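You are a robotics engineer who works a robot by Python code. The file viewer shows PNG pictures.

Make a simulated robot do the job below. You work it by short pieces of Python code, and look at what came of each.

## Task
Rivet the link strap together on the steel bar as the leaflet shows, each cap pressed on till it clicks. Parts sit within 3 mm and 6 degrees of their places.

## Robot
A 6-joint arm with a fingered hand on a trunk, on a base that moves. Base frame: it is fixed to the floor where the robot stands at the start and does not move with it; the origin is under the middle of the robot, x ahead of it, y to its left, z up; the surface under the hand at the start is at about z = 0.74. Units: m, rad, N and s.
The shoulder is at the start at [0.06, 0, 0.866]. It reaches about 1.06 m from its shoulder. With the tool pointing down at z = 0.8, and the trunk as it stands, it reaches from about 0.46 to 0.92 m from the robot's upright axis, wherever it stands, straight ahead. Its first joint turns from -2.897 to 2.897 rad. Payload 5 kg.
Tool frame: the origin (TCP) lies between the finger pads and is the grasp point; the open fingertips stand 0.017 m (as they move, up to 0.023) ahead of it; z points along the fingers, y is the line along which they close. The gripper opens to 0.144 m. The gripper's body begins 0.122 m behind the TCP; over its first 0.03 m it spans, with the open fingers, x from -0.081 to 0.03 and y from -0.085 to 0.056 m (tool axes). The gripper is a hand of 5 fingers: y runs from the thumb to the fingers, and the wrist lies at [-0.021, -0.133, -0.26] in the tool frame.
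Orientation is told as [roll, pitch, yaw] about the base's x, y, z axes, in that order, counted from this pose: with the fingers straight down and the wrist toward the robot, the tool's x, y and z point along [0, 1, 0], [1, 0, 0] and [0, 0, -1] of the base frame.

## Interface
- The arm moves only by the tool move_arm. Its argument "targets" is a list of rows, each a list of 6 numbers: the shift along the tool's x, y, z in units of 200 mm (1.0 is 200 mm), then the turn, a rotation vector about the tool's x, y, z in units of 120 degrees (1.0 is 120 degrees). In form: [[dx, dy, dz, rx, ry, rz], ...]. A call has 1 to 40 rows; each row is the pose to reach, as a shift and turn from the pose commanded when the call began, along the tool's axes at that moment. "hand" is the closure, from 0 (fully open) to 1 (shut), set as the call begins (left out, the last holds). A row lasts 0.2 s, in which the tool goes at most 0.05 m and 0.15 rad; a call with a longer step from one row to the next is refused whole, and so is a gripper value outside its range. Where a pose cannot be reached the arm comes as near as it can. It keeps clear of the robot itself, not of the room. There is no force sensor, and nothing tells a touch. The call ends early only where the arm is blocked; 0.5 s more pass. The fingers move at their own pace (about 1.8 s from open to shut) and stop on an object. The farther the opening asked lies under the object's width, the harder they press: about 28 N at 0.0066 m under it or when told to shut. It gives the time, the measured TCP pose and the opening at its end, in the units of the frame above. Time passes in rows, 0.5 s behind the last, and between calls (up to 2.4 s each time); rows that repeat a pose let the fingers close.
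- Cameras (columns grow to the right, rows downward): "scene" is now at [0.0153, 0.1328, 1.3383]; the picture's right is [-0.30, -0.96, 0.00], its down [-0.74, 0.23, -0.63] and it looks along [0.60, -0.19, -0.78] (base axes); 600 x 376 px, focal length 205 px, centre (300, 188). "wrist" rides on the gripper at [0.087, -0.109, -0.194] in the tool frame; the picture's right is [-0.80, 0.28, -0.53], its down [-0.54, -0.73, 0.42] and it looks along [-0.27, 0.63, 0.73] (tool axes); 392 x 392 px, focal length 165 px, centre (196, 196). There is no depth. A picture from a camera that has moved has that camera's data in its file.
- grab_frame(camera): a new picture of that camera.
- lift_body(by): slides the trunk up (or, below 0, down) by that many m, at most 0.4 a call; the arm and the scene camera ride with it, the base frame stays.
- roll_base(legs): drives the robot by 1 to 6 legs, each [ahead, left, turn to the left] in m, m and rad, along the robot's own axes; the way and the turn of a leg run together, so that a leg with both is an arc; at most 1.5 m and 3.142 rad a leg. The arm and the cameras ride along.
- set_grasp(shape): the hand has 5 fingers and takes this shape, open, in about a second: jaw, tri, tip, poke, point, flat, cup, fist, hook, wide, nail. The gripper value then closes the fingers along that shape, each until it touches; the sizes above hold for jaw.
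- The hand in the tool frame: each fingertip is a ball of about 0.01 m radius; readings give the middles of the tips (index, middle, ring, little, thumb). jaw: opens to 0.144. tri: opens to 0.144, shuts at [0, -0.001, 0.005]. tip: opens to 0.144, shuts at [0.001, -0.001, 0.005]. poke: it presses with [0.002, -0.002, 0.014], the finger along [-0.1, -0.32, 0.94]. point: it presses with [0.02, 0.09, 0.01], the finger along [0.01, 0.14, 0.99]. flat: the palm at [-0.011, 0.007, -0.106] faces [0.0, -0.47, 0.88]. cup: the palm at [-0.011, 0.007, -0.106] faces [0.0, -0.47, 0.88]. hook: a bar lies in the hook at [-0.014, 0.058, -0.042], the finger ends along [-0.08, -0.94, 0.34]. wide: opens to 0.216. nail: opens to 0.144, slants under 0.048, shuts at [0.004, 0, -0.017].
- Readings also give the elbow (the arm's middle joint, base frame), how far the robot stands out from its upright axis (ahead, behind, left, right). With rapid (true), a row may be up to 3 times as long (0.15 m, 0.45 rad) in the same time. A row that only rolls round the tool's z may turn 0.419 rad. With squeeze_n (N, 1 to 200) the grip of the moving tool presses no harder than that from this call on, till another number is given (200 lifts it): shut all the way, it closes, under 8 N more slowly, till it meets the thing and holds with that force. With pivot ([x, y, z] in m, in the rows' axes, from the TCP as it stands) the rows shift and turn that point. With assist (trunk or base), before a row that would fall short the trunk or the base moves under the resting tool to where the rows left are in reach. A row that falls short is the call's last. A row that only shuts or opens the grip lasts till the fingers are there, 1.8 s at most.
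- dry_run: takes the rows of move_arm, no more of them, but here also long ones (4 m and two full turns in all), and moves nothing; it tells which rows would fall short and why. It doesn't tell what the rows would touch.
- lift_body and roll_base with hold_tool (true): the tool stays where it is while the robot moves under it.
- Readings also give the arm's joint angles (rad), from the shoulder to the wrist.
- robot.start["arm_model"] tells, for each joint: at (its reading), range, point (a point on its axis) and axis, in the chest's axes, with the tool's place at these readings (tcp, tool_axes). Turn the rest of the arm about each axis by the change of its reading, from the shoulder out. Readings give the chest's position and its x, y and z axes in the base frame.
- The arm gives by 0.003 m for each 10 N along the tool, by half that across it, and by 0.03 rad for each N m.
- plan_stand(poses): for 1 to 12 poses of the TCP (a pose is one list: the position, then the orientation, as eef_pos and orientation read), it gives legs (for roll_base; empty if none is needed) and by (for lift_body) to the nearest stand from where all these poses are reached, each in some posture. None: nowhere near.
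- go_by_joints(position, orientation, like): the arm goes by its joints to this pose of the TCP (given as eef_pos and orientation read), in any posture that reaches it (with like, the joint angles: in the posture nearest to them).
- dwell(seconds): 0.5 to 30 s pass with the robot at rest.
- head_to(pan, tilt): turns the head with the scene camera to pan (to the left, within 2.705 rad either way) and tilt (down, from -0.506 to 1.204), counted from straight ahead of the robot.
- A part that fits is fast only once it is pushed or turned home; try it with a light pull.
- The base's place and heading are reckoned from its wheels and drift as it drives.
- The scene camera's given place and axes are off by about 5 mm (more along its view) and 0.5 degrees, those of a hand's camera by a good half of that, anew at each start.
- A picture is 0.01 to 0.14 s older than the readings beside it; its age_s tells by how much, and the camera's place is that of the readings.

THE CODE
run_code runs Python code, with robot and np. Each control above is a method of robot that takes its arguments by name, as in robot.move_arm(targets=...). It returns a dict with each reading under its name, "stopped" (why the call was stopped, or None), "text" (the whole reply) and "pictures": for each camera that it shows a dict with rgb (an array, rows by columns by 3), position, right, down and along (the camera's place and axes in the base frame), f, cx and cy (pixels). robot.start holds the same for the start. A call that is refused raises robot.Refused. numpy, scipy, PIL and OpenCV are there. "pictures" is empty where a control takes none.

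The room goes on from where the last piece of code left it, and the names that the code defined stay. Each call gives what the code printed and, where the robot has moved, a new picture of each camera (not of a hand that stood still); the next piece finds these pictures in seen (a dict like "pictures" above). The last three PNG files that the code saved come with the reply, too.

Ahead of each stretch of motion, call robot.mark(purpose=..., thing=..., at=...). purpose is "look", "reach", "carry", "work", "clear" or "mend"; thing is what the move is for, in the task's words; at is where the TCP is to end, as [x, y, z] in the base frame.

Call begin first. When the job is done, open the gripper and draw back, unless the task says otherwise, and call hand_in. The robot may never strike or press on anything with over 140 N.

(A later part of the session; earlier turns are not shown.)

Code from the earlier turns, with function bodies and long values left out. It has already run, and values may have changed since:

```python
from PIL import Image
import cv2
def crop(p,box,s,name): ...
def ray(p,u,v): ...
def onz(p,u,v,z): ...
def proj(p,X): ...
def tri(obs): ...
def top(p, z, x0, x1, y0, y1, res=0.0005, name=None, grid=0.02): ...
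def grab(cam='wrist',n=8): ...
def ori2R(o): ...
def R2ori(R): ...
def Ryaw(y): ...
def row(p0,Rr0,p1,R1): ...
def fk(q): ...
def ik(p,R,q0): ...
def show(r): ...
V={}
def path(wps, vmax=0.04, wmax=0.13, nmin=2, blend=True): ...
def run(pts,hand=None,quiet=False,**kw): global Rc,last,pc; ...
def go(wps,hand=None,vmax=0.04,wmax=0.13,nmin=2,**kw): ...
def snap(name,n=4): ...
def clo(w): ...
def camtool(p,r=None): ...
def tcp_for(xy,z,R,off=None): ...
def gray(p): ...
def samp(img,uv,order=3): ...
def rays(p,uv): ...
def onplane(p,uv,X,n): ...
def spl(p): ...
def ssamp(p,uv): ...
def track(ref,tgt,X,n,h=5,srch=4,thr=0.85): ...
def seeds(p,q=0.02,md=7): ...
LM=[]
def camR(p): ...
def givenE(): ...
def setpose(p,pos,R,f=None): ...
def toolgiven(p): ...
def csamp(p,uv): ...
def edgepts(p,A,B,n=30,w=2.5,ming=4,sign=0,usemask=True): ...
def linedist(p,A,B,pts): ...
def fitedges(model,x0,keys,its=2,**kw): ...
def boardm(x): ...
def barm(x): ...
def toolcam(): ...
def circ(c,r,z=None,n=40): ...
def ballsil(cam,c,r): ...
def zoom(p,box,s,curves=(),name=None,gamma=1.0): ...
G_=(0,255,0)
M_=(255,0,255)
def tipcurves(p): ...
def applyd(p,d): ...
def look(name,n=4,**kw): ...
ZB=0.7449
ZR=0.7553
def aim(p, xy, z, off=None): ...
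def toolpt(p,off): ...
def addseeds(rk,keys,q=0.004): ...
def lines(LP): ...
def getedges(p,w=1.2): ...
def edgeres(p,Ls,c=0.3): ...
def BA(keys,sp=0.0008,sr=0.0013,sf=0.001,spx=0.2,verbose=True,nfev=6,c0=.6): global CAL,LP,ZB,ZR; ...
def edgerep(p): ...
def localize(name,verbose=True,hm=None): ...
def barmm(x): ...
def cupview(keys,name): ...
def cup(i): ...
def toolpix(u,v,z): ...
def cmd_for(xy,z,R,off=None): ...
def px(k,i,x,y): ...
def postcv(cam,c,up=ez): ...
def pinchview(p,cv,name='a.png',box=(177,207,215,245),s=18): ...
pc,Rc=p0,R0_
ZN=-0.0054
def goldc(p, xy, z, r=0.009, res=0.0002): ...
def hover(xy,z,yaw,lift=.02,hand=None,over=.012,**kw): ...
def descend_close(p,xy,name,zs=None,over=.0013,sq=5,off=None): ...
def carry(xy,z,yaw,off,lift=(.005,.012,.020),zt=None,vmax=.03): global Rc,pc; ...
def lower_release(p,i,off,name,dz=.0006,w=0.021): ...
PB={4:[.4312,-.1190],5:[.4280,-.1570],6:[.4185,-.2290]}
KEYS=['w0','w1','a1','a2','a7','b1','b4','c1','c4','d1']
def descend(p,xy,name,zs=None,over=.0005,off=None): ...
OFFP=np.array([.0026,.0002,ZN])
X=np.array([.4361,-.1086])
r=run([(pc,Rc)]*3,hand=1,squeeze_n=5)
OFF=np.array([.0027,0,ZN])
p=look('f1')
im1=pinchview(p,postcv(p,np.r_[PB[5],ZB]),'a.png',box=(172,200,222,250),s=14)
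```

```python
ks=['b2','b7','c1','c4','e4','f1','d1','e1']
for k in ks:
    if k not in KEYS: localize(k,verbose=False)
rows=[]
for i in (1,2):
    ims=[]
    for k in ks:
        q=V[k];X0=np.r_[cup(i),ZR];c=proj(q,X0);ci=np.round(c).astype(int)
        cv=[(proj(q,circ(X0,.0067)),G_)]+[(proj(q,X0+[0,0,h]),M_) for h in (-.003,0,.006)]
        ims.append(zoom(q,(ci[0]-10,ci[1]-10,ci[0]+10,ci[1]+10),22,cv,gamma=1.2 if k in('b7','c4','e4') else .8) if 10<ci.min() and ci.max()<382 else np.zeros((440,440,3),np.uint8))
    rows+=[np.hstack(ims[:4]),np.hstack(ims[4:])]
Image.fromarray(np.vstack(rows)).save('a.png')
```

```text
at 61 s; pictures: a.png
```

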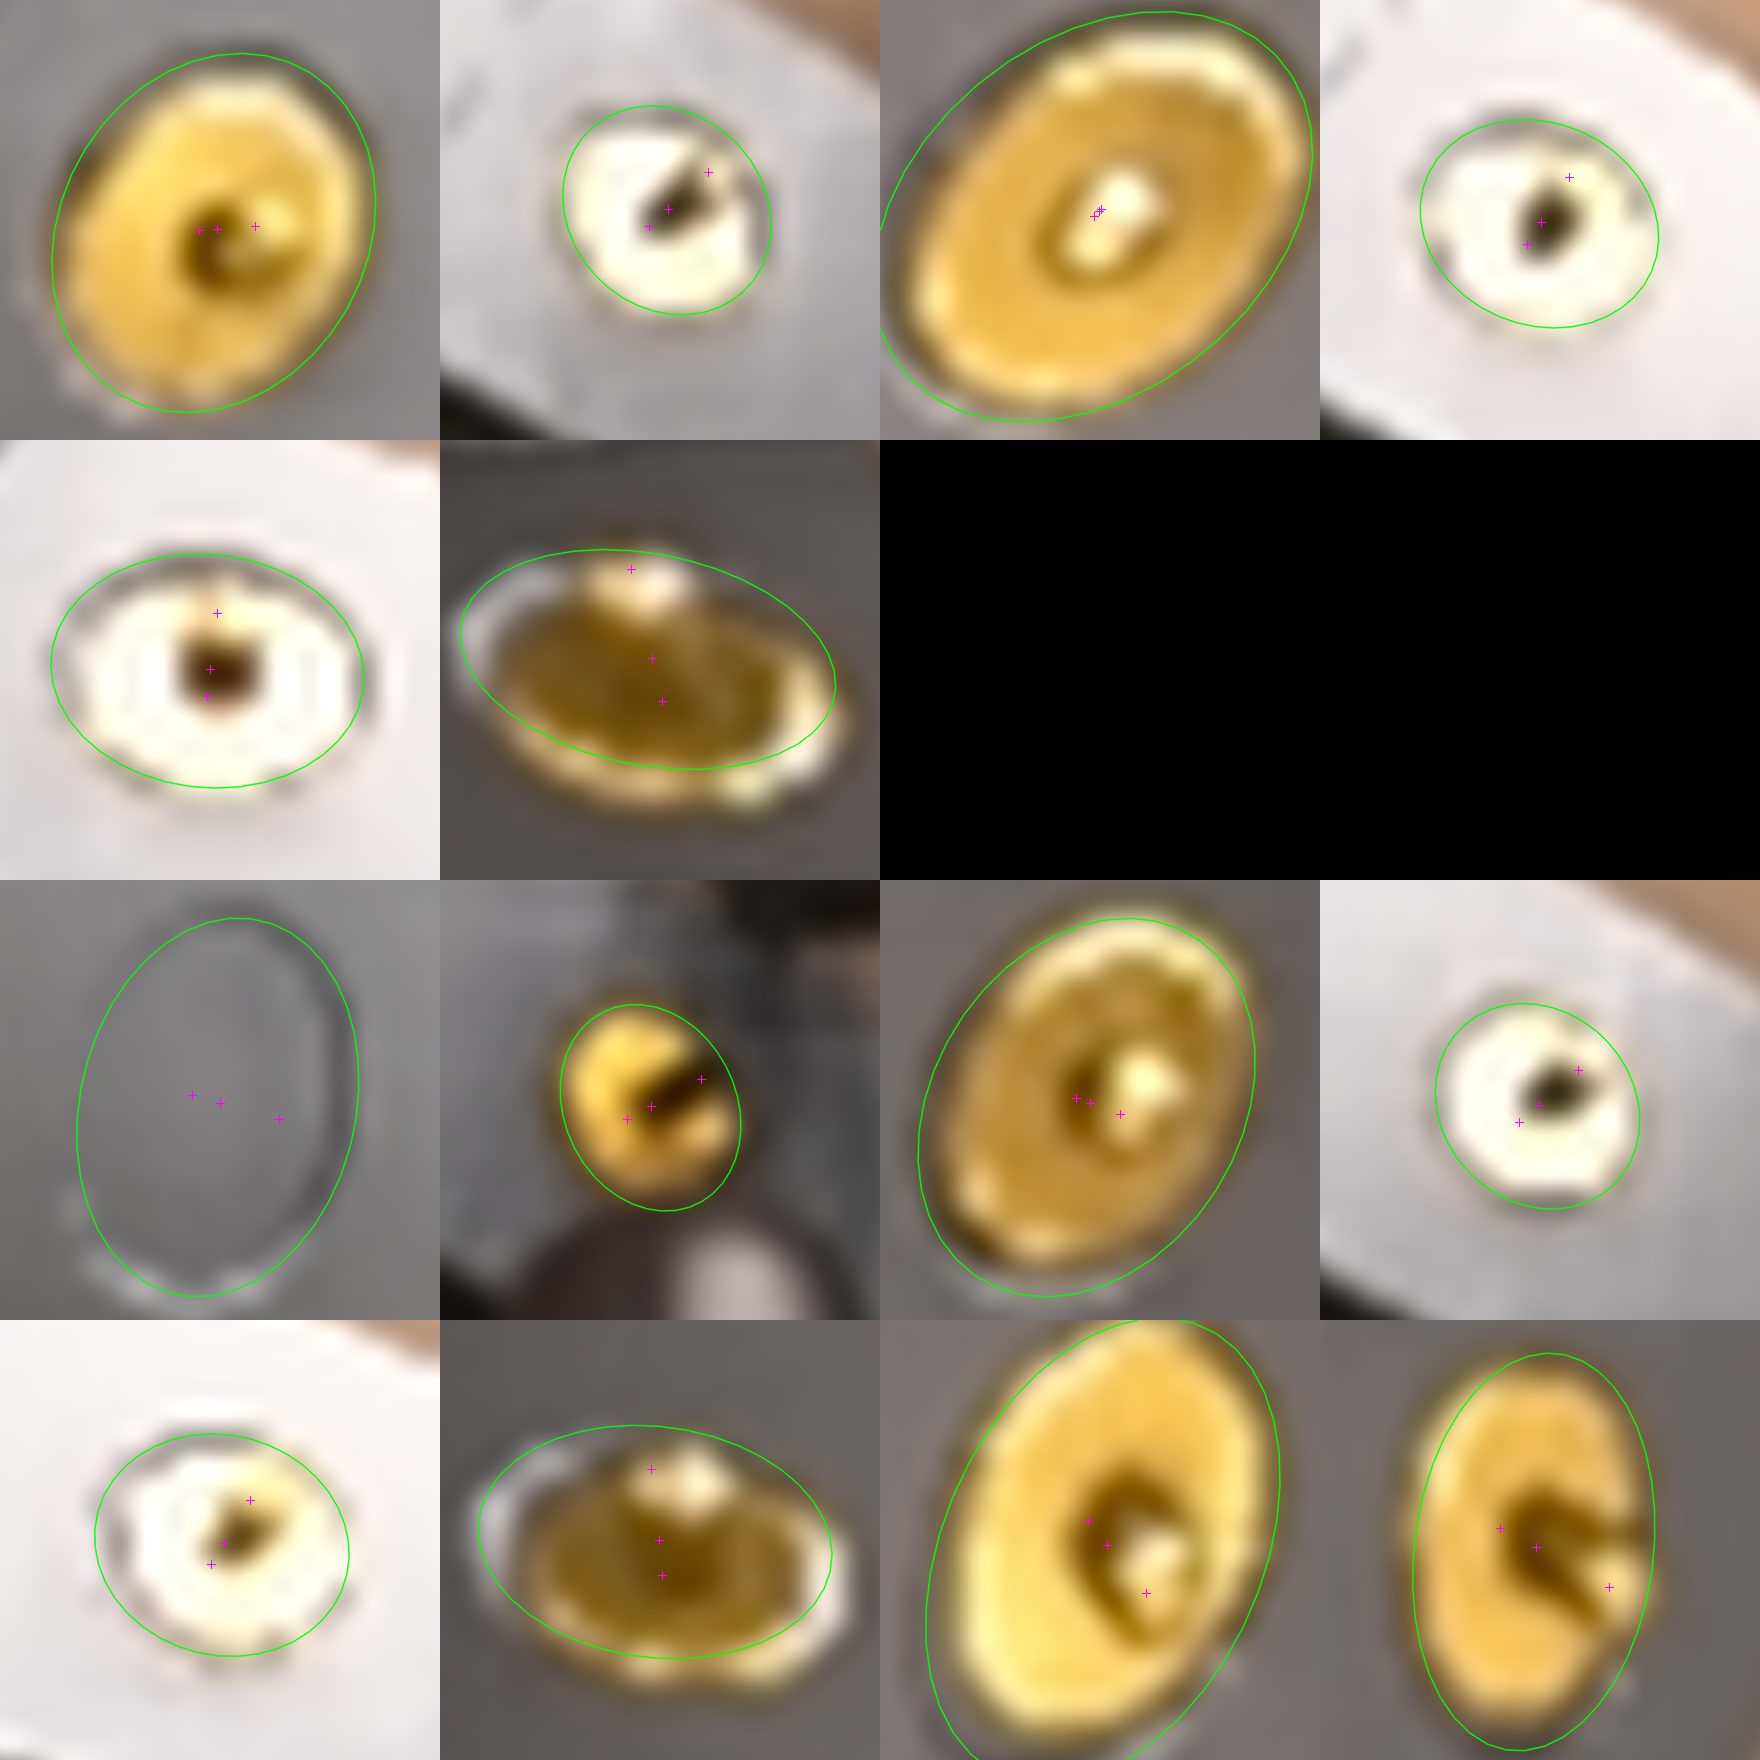

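```python
X=np.array([.4281,-.1573])
q=descend(p,X,'f2',off=OFFP)
im1=pinchview(q,postcv(q,np.r_[X,ZB]),None)
r=run([(pc,Rc)]*3,hand=1,squeeze_n=5)
p=look('f3')
im2=pinchview(p,postcv(p,np.r_[X,ZB]),None);ims=[im1,im2]
OH=np.array([.004,-.0013,ZN])
if r['width']>.002:
    robot.mark(purpose='carry',thing='fifth post',at=[0.341,-0.151,0.752])
    carry(cup(5)+[0,.001],ZR+ZN+.005,0,OH)
    p=look('f4',n=8);print('held',toolpt(p,OH),cup(5),ZR)
    ims.append(pinchview(p,[(proj(p,circ([*cup(5),ZR],.0067)),G_)]+postcv(p,toolpt(p,OH)),None))
Image.fromarray(np.vstack(ims)).save('a.png')
```

```text
t 62.3 stop None cmd [ 0.4276 -0.16    0.7415] err mm [-0.2 -1.4  0.9] ori err [ 0.0058 -0.0006  0.0017] w 0.0209 tips [0.004, 0.021, -0.0154] [0.0024, -0.0216, -0.0167]
f2 n 329 px 0.10 d [ 1.1 -0.5  1.1 -0.4 -3.   2.2] sd [0.05 0.05 0.06] tp [ 0.4288 -0.1607  0.7417] ori [ 0.0037 -0.0049  0.4395] tp-cmd [ 1.2 -0.7  0.2] [ 5.4 -2.8  3.1] {0: 0.05, 1: -0.06, 2: -0.03, 3: -0.33, 4: 0.05, 5: -0.06, 6: -0.38, 7: 0.13}
part in tool [ 0.0034  0.0008 -0.0052]
t 64.3 stop None cmd [ 0.4276 -0.16    0.7415] err mm [-0.5 -1.6  1. ] ori err [ 0.0058 -0.0006  0.0017] w 0.0032 tips [0.0047, 0.0107, -0.0168] [0.0034, -0.0151, -0.0168]
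f3 n 328 px 0.10 d [ 1.1 -0.6  1.  -0.4 -3.2  2.1] sd [0.05 0.05 0.06] tp [ 0.4285 -0.1609  0.7417] ori [ 0.0036 -0.0046  0.4392] tp-cmd [ 0.8 -0.8  0.2] [ 5.2 -2.6  2.9] {0: 0.05, 1: -0.06, 2: -0.0, 3: -0.43, 4: 0.03, 5: -0.05, 6: -0.3, 7: 0.14}
t 66.6 stop None cmd [ 0.3428 -0.15    0.7563] err mm [-0.1 -1.7  2.6] ori err [0.002 0.001 0.002] w 0.0027 tips [0.0049, 0.0112, -0.0156] [0.0034, -0.0151, -0.0168]
f4 n 320 px 0.09 d [ 0.8  0.1  0.3  0.3 -1.1  1. ] sd [0.09 0.16 0.16] tp [ 0.3437 -0.1522  0.757 ] ori [ 0.0025 -0.0006  0.0037] tp-cmd [ 0.9 -2.2  0.7] [ 2.5 -0.6  3.7] {0: -0.04, 1: -0.25, 2: 0.02, 4: 0.48, 5: 0.08}
held [ 0.3424 -0.1482  0.7624] [ 0.3415 -0.147 ] 0.7566791798600395
at 67 s; pictures: scene, wrist
```

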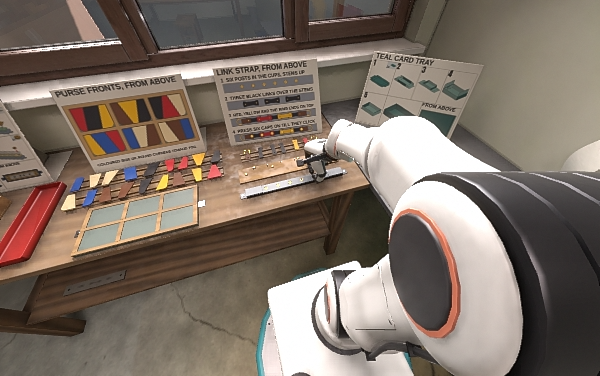

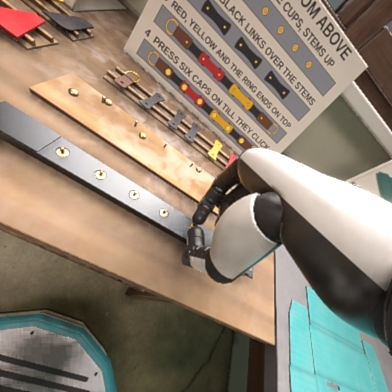

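```python
Image.fromarray(np.vstack([cv2.resize(im,None,fx=.6,fy=.6,interpolation=cv2.INTER_AREA) for im in ims[:2]])).save('a.png');Image.fromarray(ims[2]).save('b.png')
```

```text
at 67 s; pictures: a.png, b.png
```

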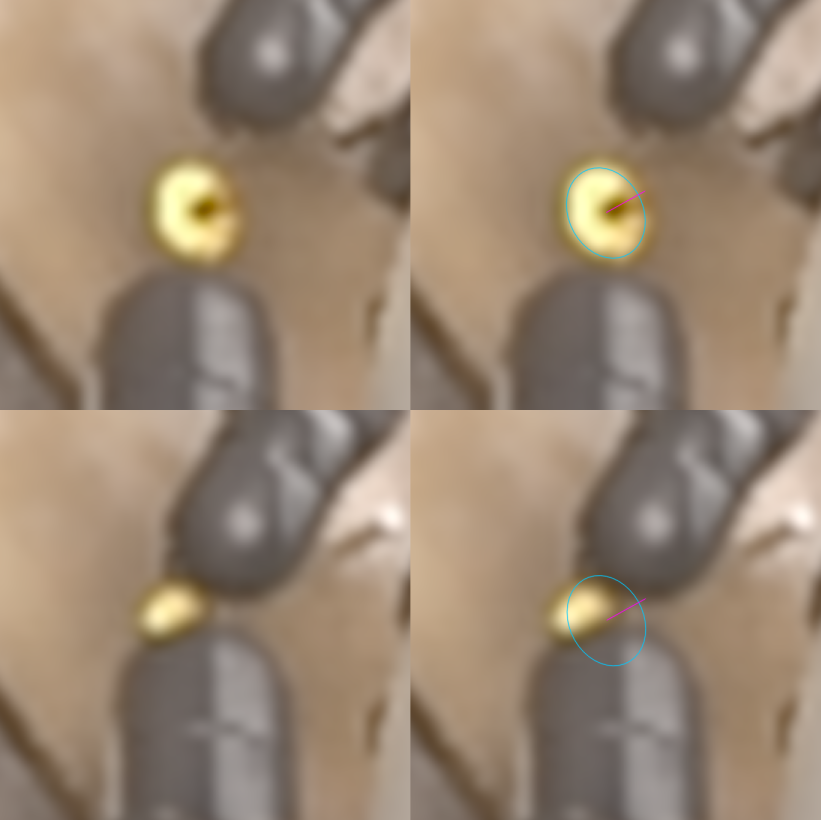

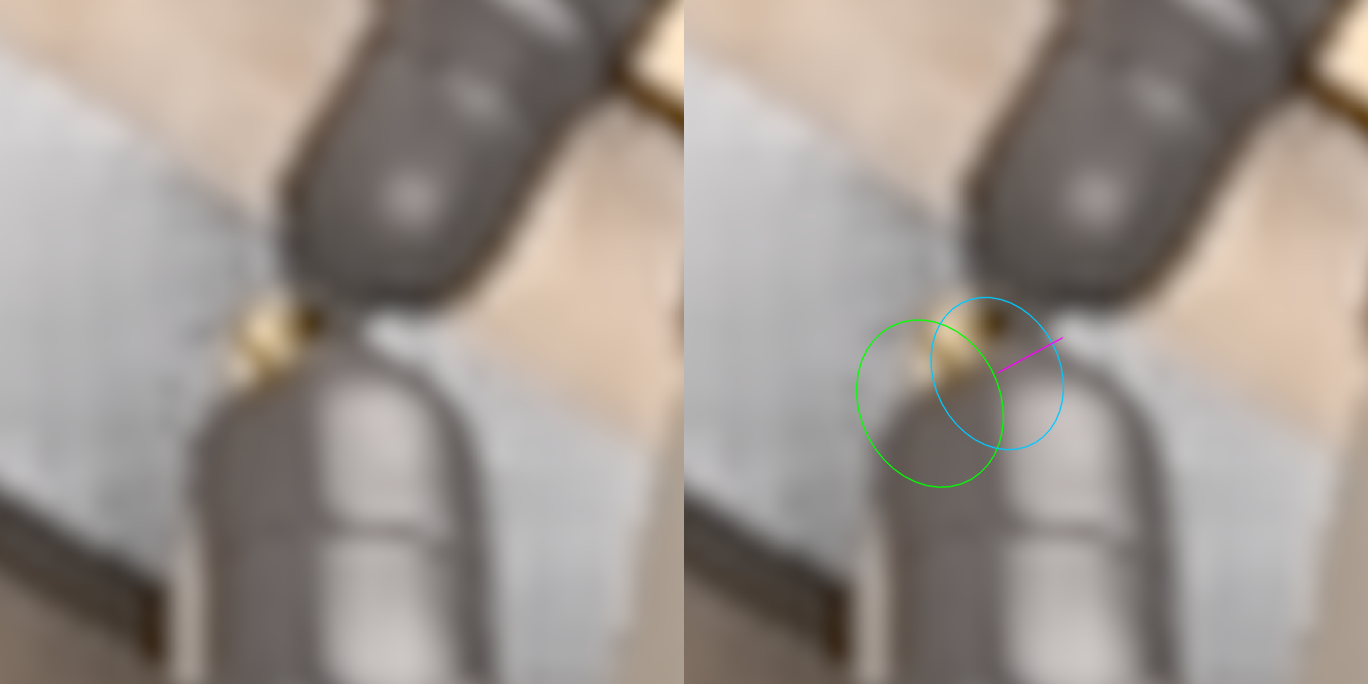

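```python
def lower_release(p,i,off,name,dz=.0003,w=0.021):
    t=aim(p,cup(i),ZR+ZN+dz,off)
    go([(np.r_[t[:2],(t[2]+pc[2])/2],Rc),(t,Rc)],vmax=0.003,nmin=3)
    q=look(name+'l',verbose=False);e=toolpt(q,off)-np.r_[cup(i),ZR];print('held-cup mm',e*1e3)
    if np.hypot(*e[:2])>.0011:
        run([(pc-[e[0],e[1],0],Rc)]*2)
        q=look(name+'l',verbose=False);e=toolpt(q,off)-np.r_[cup(i),ZR];print('held-cup mm',e*1e3)
    robot.mark(purpose='clear',thing='post',at=[float(v) for v in pc+[0,0,.02]])
    run([(pc,Rc)],hand=clo(w))
    r=look(name+'r')
    im1=pinchview(q,[(proj(q,circ([*cup(i),ZR],.0067)),G_)]+postcv(q,toolpt(q,off)),None,s=12)
    im2=pinchview(r,[(proj(r,circ([*cup(i),ZR],.0067)),G_)]+postcv(r,np.r_[cup(i),ZR-.0035]),None,s=12)
    Image.fromarray(np.vstack([im1,im2])).save('a.png');return r
p=lower_release(p,5,np.array([.0045,-.0020,ZN]),'f')
```

```text
t 67.6 stop None cmd [ 0.3426 -0.1493  0.7508] err mm [-0.8 -1.1  1.4] ori err [-0.     0.001  0.003] w 0.0027 tips [0.0049, 0.0112, -0.0156] [0.0034, -0.0151, -0.0168]
held-cup mm [-0.8001  0.8196 -0.131 ]
t 68.1 stop None cmd [ 0.3434 -0.1501  0.7508] err mm [-1.6 -0.9  1.6] ori err [0.002 0.001 0.003] w 0.0027 tips [0.0049, 0.0112, -0.0156] [0.0034, -0.0151, -0.0168]
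held-cup mm [ 0.1937 -0.1829  0.3514]
t 69.8 stop None cmd [ 0.3434 -0.1501  0.7508] err mm [-1.6 -0.9  1.7] ori err [-0.     0.001  0.003] w 0.0199 tips [0.0039, 0.0206, -0.0158] [0.0033, -0.022, -0.0169]
fr n 318 px 0.09 d [ 0.1 -1.8  1.  -1.  -1.   0.8] sd [0.09 0.16 0.16] tp [ 0.3438 -0.1517  0.7516] ori [ 0.0017 -0.0002  0.0043] tp-cmd [ 0.3 -1.6  0.8] [ 1.7 -0.2  4.3] {0: -0.04, 1: -0.27, 2: -0.03, 4: 0.48, 5: 0.08}
at 70 s; pictures: scene, wrist, a.png
```

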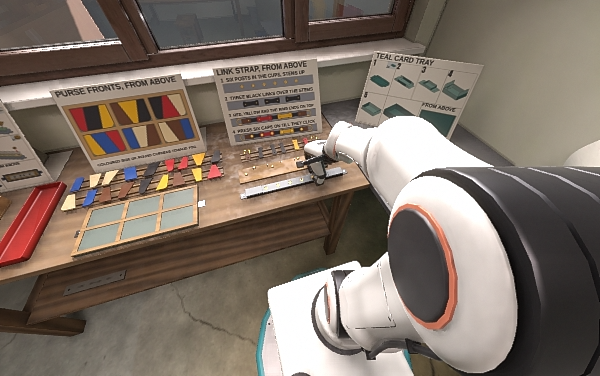

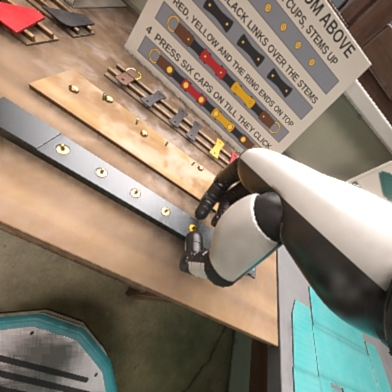

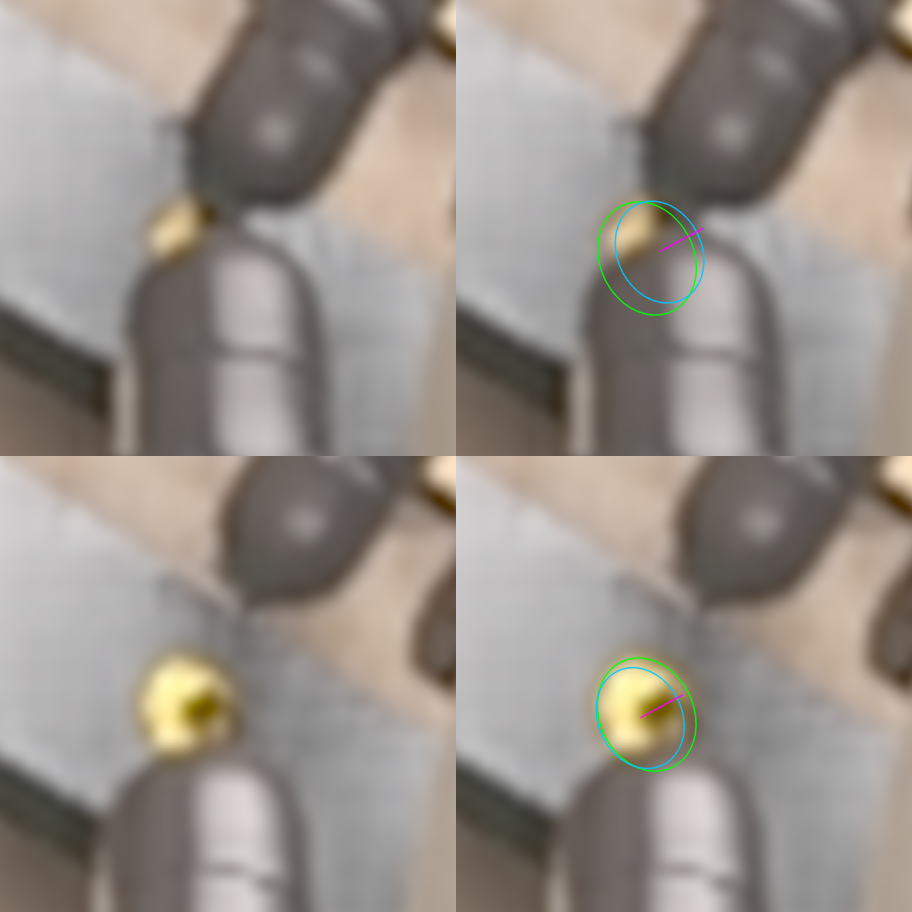

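```python
robot.mark(purpose='reach',thing='sixth post',at=[0.417,-0.231,0.742])
hover(PB[6],ZB+.008,np.deg2rad(-28),lift=.02)
p=look('g1')
im1=pinchview(p,postcv(p,np.r_[PB[6],ZB]),'a.png',box=(172,200,222,250),s=12)
cupview(['g1'],'b.png')
```

```text
t 71.6 stop None cmd [ 0.4172 -0.2314  0.7549] err mm [ 0.2 -1.4  1.1] ori err [0.0023 0.0022 0.0027] w 0.0199 tips [0.0039, 0.0206, -0.0158] [0.0033, -0.022, -0.0169]
g1 n 100 px 0.25 d [ 2.   0.4 -0.2  1.6  1.1 -0.1] sd [0.06 0.12 0.13] tp [ 0.419  -0.2329  0.7554] ori [ 0.0012  0.0027 -0.4832] tp-cmd [ 1.7 -1.5  0.5] [2.3 1.8 5.5] {0: -0.06, 1: 0.02, 4: -0.31, 5: 0.32}
at 72 s; pictures: scene, wrist, a.png, b.png
```

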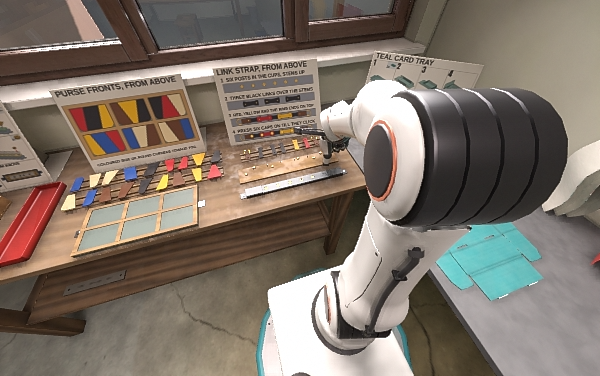

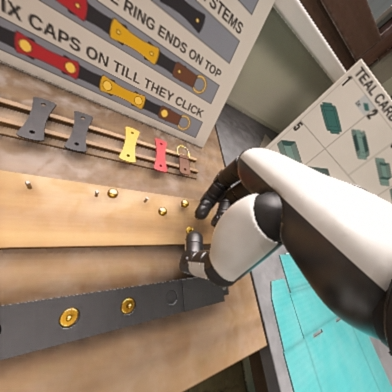

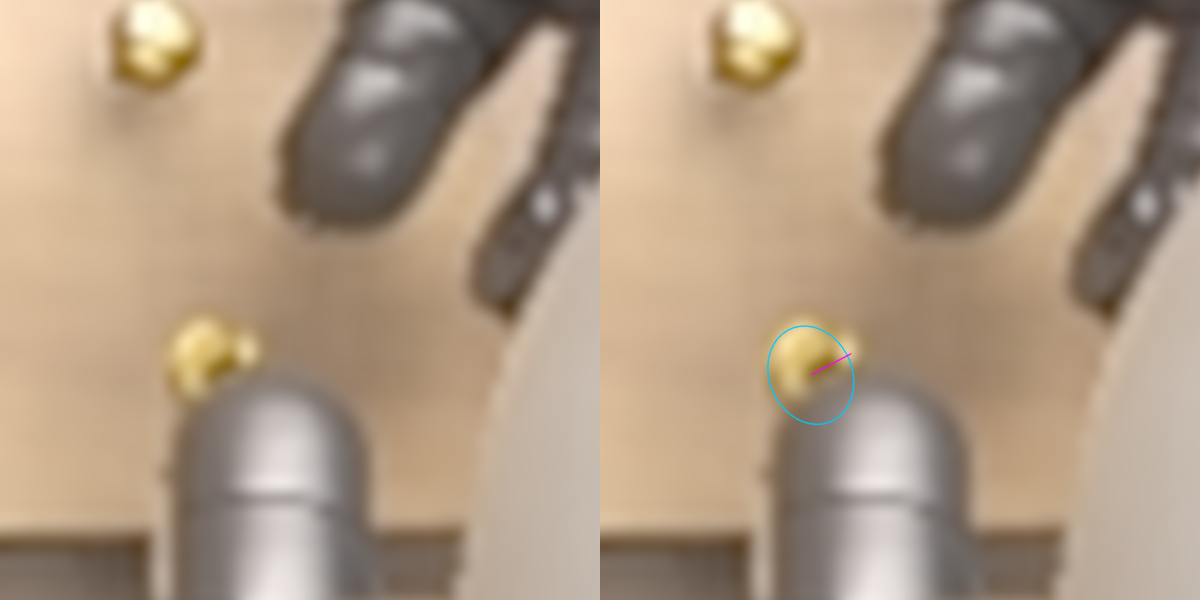

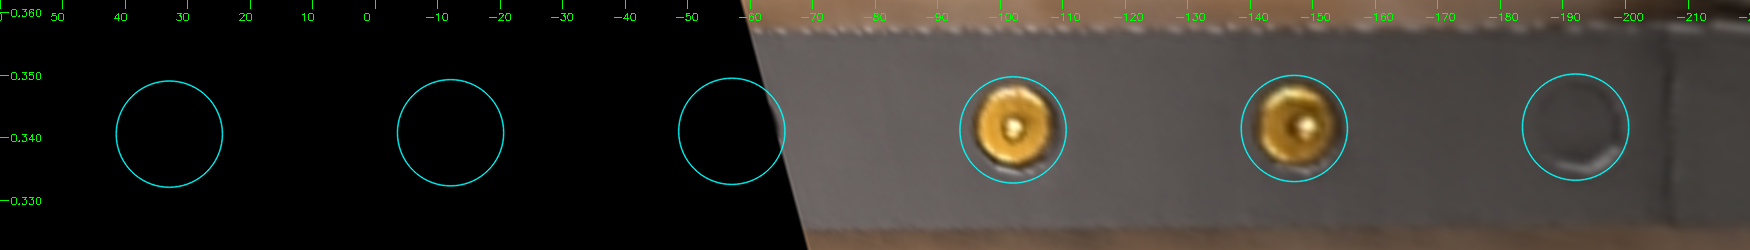

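```python
X=np.array([.4191,-.2291])
q=descend(p,X,'g2',off=OFFP)
im1=pinchview(q,postcv(q,np.r_[X,ZB]),None,s=12)
r=run([(pc,Rc)]*3,hand=1,squeeze_n=5)
p=look('g3')
im2=pinchview(p,postcv(p,np.r_[X,ZB]),None,s=12);Image.fromarray(np.vstack([im1,im2])).save('a.png')
if r['width']>.002:
    robot.mark(purpose='carry',thing='sixth post',at=[0.341,-0.196,0.752])
    carry(cup(6)+[0,.001],ZR+ZN+.005,np.deg2rad(-15),OH)
    p=look('g4',n=8);print('held',toolpt(p,OH),cup(6),ZR)
    pinchview(p,[(proj(p,circ([*cup(6),ZR],.0067)),G_)]+postcv(p,toolpt(p,OH)),'b.png')
```

```text
t 72.9 stop None cmd [ 0.416  -0.2298  0.7405] err mm [-0.5 -1.1  2.4] ori err [-0.001  -0.004   0.0057] w 0.0205 tips [0.004, 0.0201, -0.0156] [0.0033, -0.022, -0.0169]
g2 n 86 px 0.21 d [ 1.5  0.5  0.2  0.9 -0.4  1.3] sd [0.06 0.12 0.12] tp [ 0.4172 -0.2316  0.7419] ori [-0.0003 -0.002  -0.4824] tp-cmd [ 1.3 -1.8  1.4] [-1.2 -1.7  6.3] {0: -0.05, 1: -0.04, 4: -0.28, 5: 0.42}
part in tool [ 0.0031  0.0005 -0.005 ]
t 74.8 stop None cmd [ 0.416  -0.2298  0.7405] err mm [-0.1  0.3  2.6] ori err [-0.     -0.0022  0.0057] w 0.0045 tips [0.005, 0.011, -0.0167] [0.0027, -0.0141, -0.0177]
g3 n 88 px 0.21 d [ 1.1 -0.3 -0.4 -1.  -0.3  0.7] sd [0.06 0.12 0.12] tp [ 0.417  -0.2308  0.7408] ori [-0.0003 -0.0012 -0.4836] tp-cmd [ 1.  -1.   0.3] [-0.8 -0.9  5.1] {0: -0.07, 1: -0.05, 4: -0.41, 5: 0.28}
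t 76.9 stop None cmd [ 0.342  -0.1952  0.7563] err mm [-2.8 -1.6  1.2] ori err [ 0.0068  0.0023 -0.0012] w 0.0048 tips [0.0052, 0.0109, -0.0164] [0.0027, -0.0141, -0.0177]
g4 n 180 px 0.12 d [ 1.8  0.6 -0.6  0.3 -1.7  0.5] sd [0.13 0.19 0.24] tp [ 0.3412 -0.1976  0.7564] ori [ 0.0037  0.0013 -0.2635] tp-cmd [-0.7 -2.4  0.2] [ 3.9  0.3 -1.7] {0: -0.11, 1: -0.19, 4: 0.24, 5: 0.03}
held [ 0.341  -0.1934  0.7619] [ 0.3417 -0.192 ] 0.7566791798600395
at 77 s; pictures: scene, wrist, a.png, b.png
```

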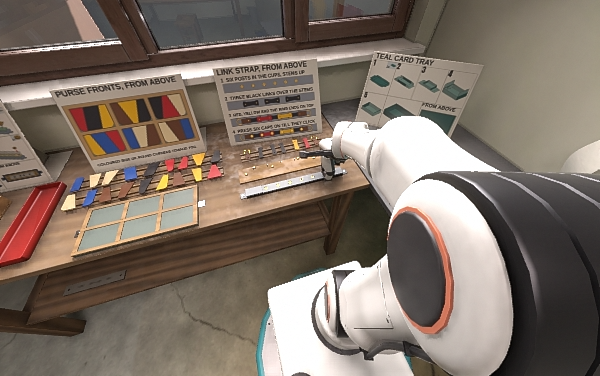

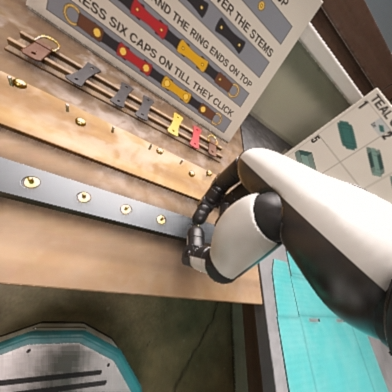

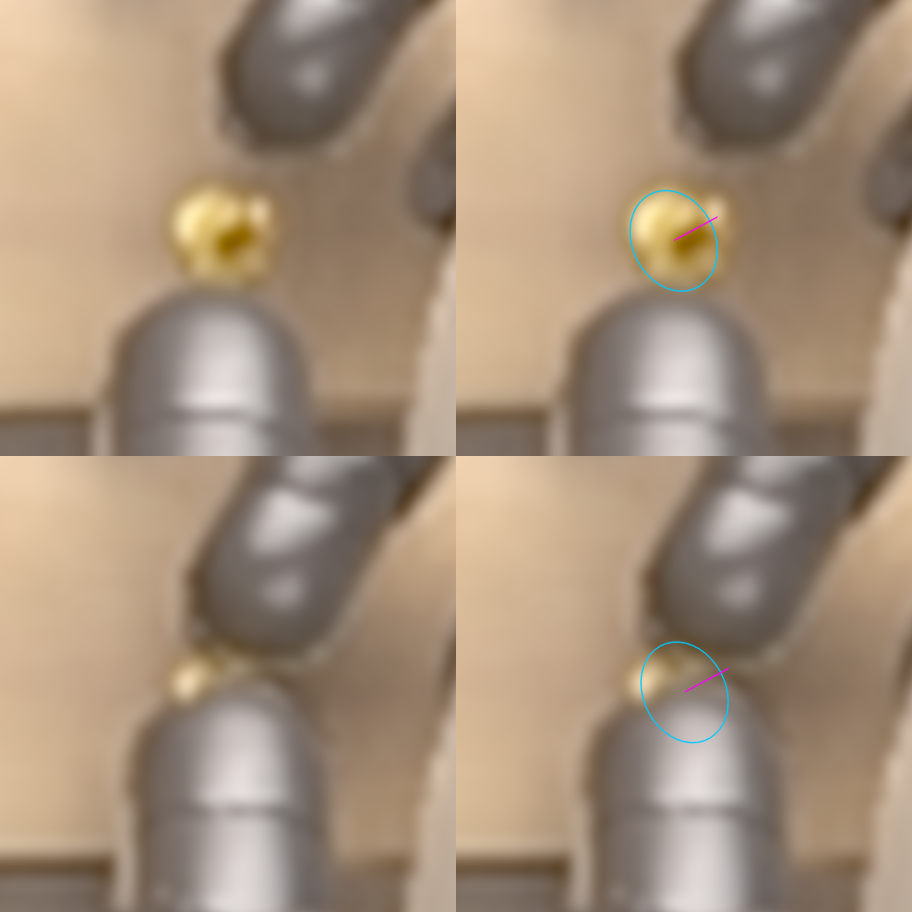

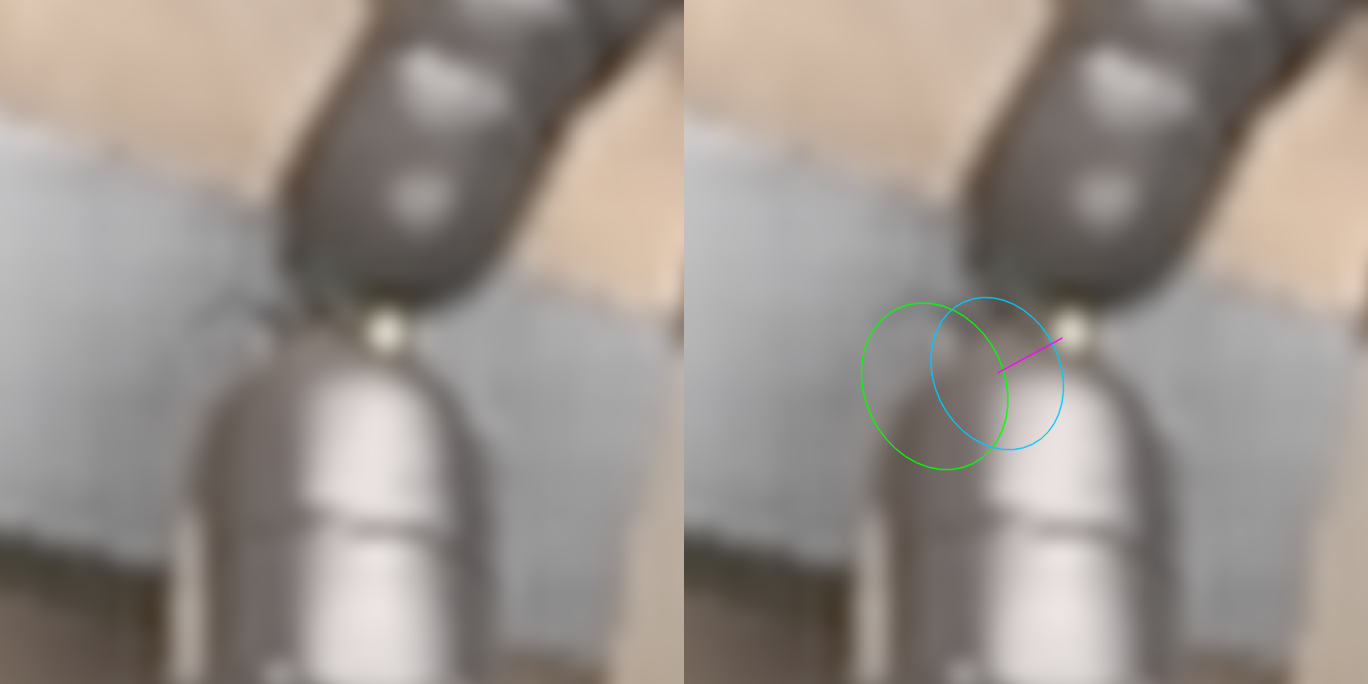

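```python
p=lower_release(p,6,np.array([.0033,-.0013,ZN]),'g')
```

```text
t 78.2 stop None cmd [ 0.3429 -0.1931  0.7514] err mm [-0.8 -1.2  0.6] ori err [ 0.0071  0.0033 -0.0032] w 0.0048 tips [0.0052, 0.0109, -0.0164] [0.0027, -0.0141, -0.0177]
held-cup mm [ 0.7099  0.7556 -0.307 ]
t 79.7 stop None cmd [ 0.3429 -0.1931  0.7514] err mm [-0.5 -1.1  1.1] ori err [ 0.0068  0.0023 -0.0012] w 0.0218 tips [0.0035, 0.0217, -0.0156] [0.003, -0.0224, -0.0187]
gr n 167 px 0.12 d [ 0.6  0.9 -0.   1.6 -2.9  1.2] sd [0.13 0.18 0.24] tp [ 0.3431 -0.1946  0.7515] ori [ 0.0038  0.0028 -0.2644] tp-cmd [ 0.2 -1.5  0. ] [ 4.4  1.7 -2.6] {0: -0.12, 1: -0.26, 4: 0.21, 5: 0.03}
at 80 s; pictures: scene, wrist, a.png
```

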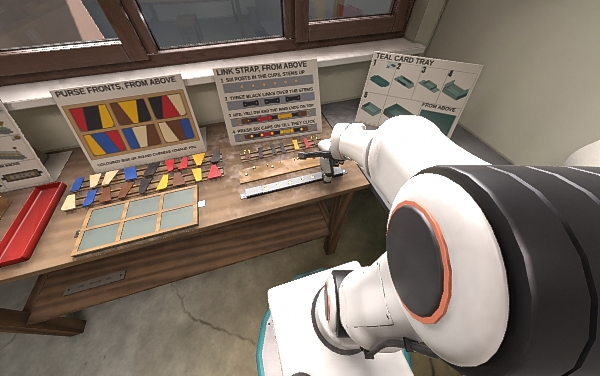

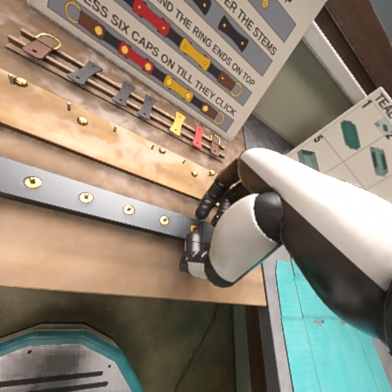

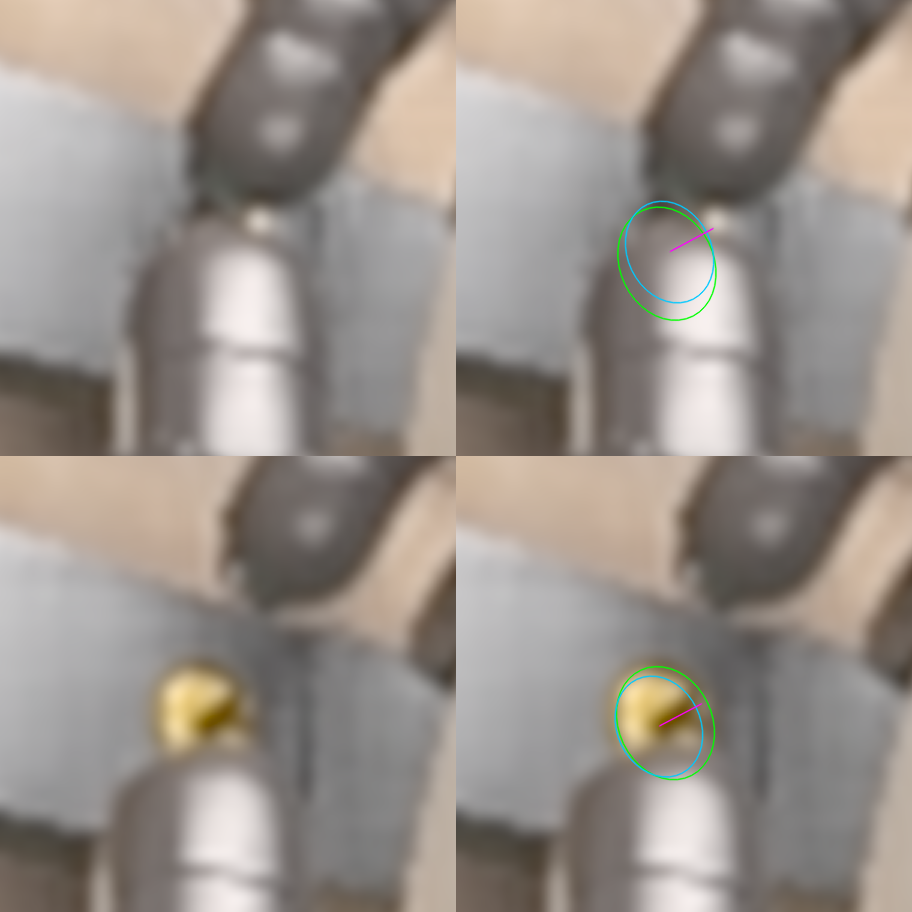

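```python
KEYS=['w0','w1','a1','a2','a7','b1','b4','c1','c4','d1','e1','f1','f4','g1','g4']
for k in('e1','g1','f1','g4'): addseeds(k,KEYS)
BA(KEYS,verbose=False);BA(KEYS)
Xs=np.array([l['X'] for l in LM if l['kind']=='tab' and l['e']<.15 and len(l['obs'])>4 and .51<l['X'][0]<.59 and l['X'][1]<.1]);print(np.round(np.sort(Xs[:,2]),4))
ims=[top(V[k],0.7525,0.50,0.59,-0.255,0.10,res=0.0002,grid=.01) for k in ['a2','e1','g1','w0']]
Image.fromarray(np.vstack(ims)).save('a.png')
```

```text
added 92
added 67
added 42
added 36
cal [ 0.11 -2.54 -0.6   0.45 -0.74  1.17 -0.53  0.  ] sd [0.43 0.41 0.54 0.61 0.47 1.49 0.44 1.  ]
LP [ 0.3991  0.4711  0.1216 -0.2797  0.747  -0.0024  0.3245  0.3566  0.1064 -0.2658  0.7562 -0.0023]
w0 d [-2.7 -1.3  0.3  0.4  1.3 -0.2] px 0.08 n 540 {0: -0.11, 1: -0.0, 2: 0.01, 4: -0.0, 5: 0.11, 7: -0.16}
w1 d [-1.  -0.3 -0.1  0.6  0.7  0.8] px 0.09 n 639 {0: -0.1, 1: 0.0, 2: 0.1, 4: 0.08, 5: -0.09, 6: -0.5, 7: 0.48}
a1 d [-0.1 -0.6  0.2 -0.3  0.4 -0.4] px 0.08 n 527 {0: 0.01, 1: -0.09, 2: 0.11, 4: -0.03, 5: -0.08, 6: -0.03, 7: 0.17}
a2 d [ 0.2  0.1 -1.4 -1.8 -1.7  0.4] px 0.07 n 475 {0: -0.27, 1: -0.01, 2: -0.2, 4: 0.12, 6: 0.22}
a7 d [-0.5 -0.2 -0.6 -0.1 -0.6 -0.8] px 0.09 n 409 {0: -0.22, 1: -0.01, 2: -0.1, 3: -0.02, 4: 0.03, 5: 0.13, 6: 0.11}
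b1 d [ 0.5  0.1  0.1  1.4 -0.6 -0.1] px 0.06 n 312 {0: -0.01, 1: -0.01, 2: 0.22, 3: -0.0, 4: 0.66, 5: -0.07, 6: -0.02}
b4 d [ 0.4  0.1  0.4  0.3 -0.8 -1.1] px 0.05 n 487 {0: 0.09, 1: -0.21, 2: 0.12, 4: 0.22, 5: -0.23, 6: -0.03, 7: -0.0}
c1 d [-0.5  0.3 -0.7  0.3  1.   0.2] px 0.05 n 470 {0: 0.0, 1: 0.0, 2: 0.01, 3: -0.02, 4: -0.29, 5: 0.36, 7: 0.12}
c4 d [-0.1  0.7 -0.2 -0.1 -0.7 -0.6] px 0.06 n 493 {0: 0.11, 1: -0.1, 2: 0.18, 4: -0.37, 5: -0.33, 6: -0.15, 7: 0.03}
d1 d [-0.1 -0.6  0.9 -1.1  1.7  0.2] px 0.08 n 334 {0: 0.09, 1: 0.11, 4: 0.01, 5: -0.52}
e1 d [ 1.3  0.4  0.2 -1.1  2.4  1. ] px 0.09 n 228 {0: 0.09, 1: 0.02, 4: -0.08, 5: -0.3}
f1 d [-1.3 -0.2  0.4  0.3 -0.1 -1. ] px 0.06 n 442 {0: 0.1, 1: -0.02, 2: -0.1, 3: 0.02, 4: -0.09, 5: -0.08, 7: -0.07}
f4 d [ 0.2  0.2  0.4  0.3 -0.6  0.6] px 0.06 n 432 {0: 0.01, 1: -0.2, 2: 0.0, 4: 0.24, 5: -0.02}
g1 d [ 1.1 -0.1 -0.3  1.5  1.9  0.3] px 0.07 n 221 {0: -0.1, 1: 0.01, 4: -0.16, 5: 0.48}
g4 d [ 0.8  0.4 -0.3  0.2 -0.4  0.7] px 0.06 n 315 {0: 0.01, 1: -0.19, 4: 0.16, 5: -0.0}
cal [ 0.22 -2.57 -0.8   0.54 -0.55  1.85 -0.56  0.  ] sd [0.43 0.41 0.54 0.61 0.47 1.49 0.44 1.  ]
LP [ 0.399   0.471   0.1217 -0.2794  0.7473 -0.0017  0.3245  0.3566  0.1065 -0.2658  0.7564 -0.0015]
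[0.7496 0.7498 0.7506 0.7511 0.7515 0.7515 0.7516 0.7519 0.7521 0.7521 0.7521 0.7522 0.7525 0.7526 0.7528 0.7529 0.7534 0.7536 0.7536 0.7536 0.7539 0.7541 0.7541 0.7541 0.7544 0.7547 0.7549]
at 80 s; pictures: a.png
```

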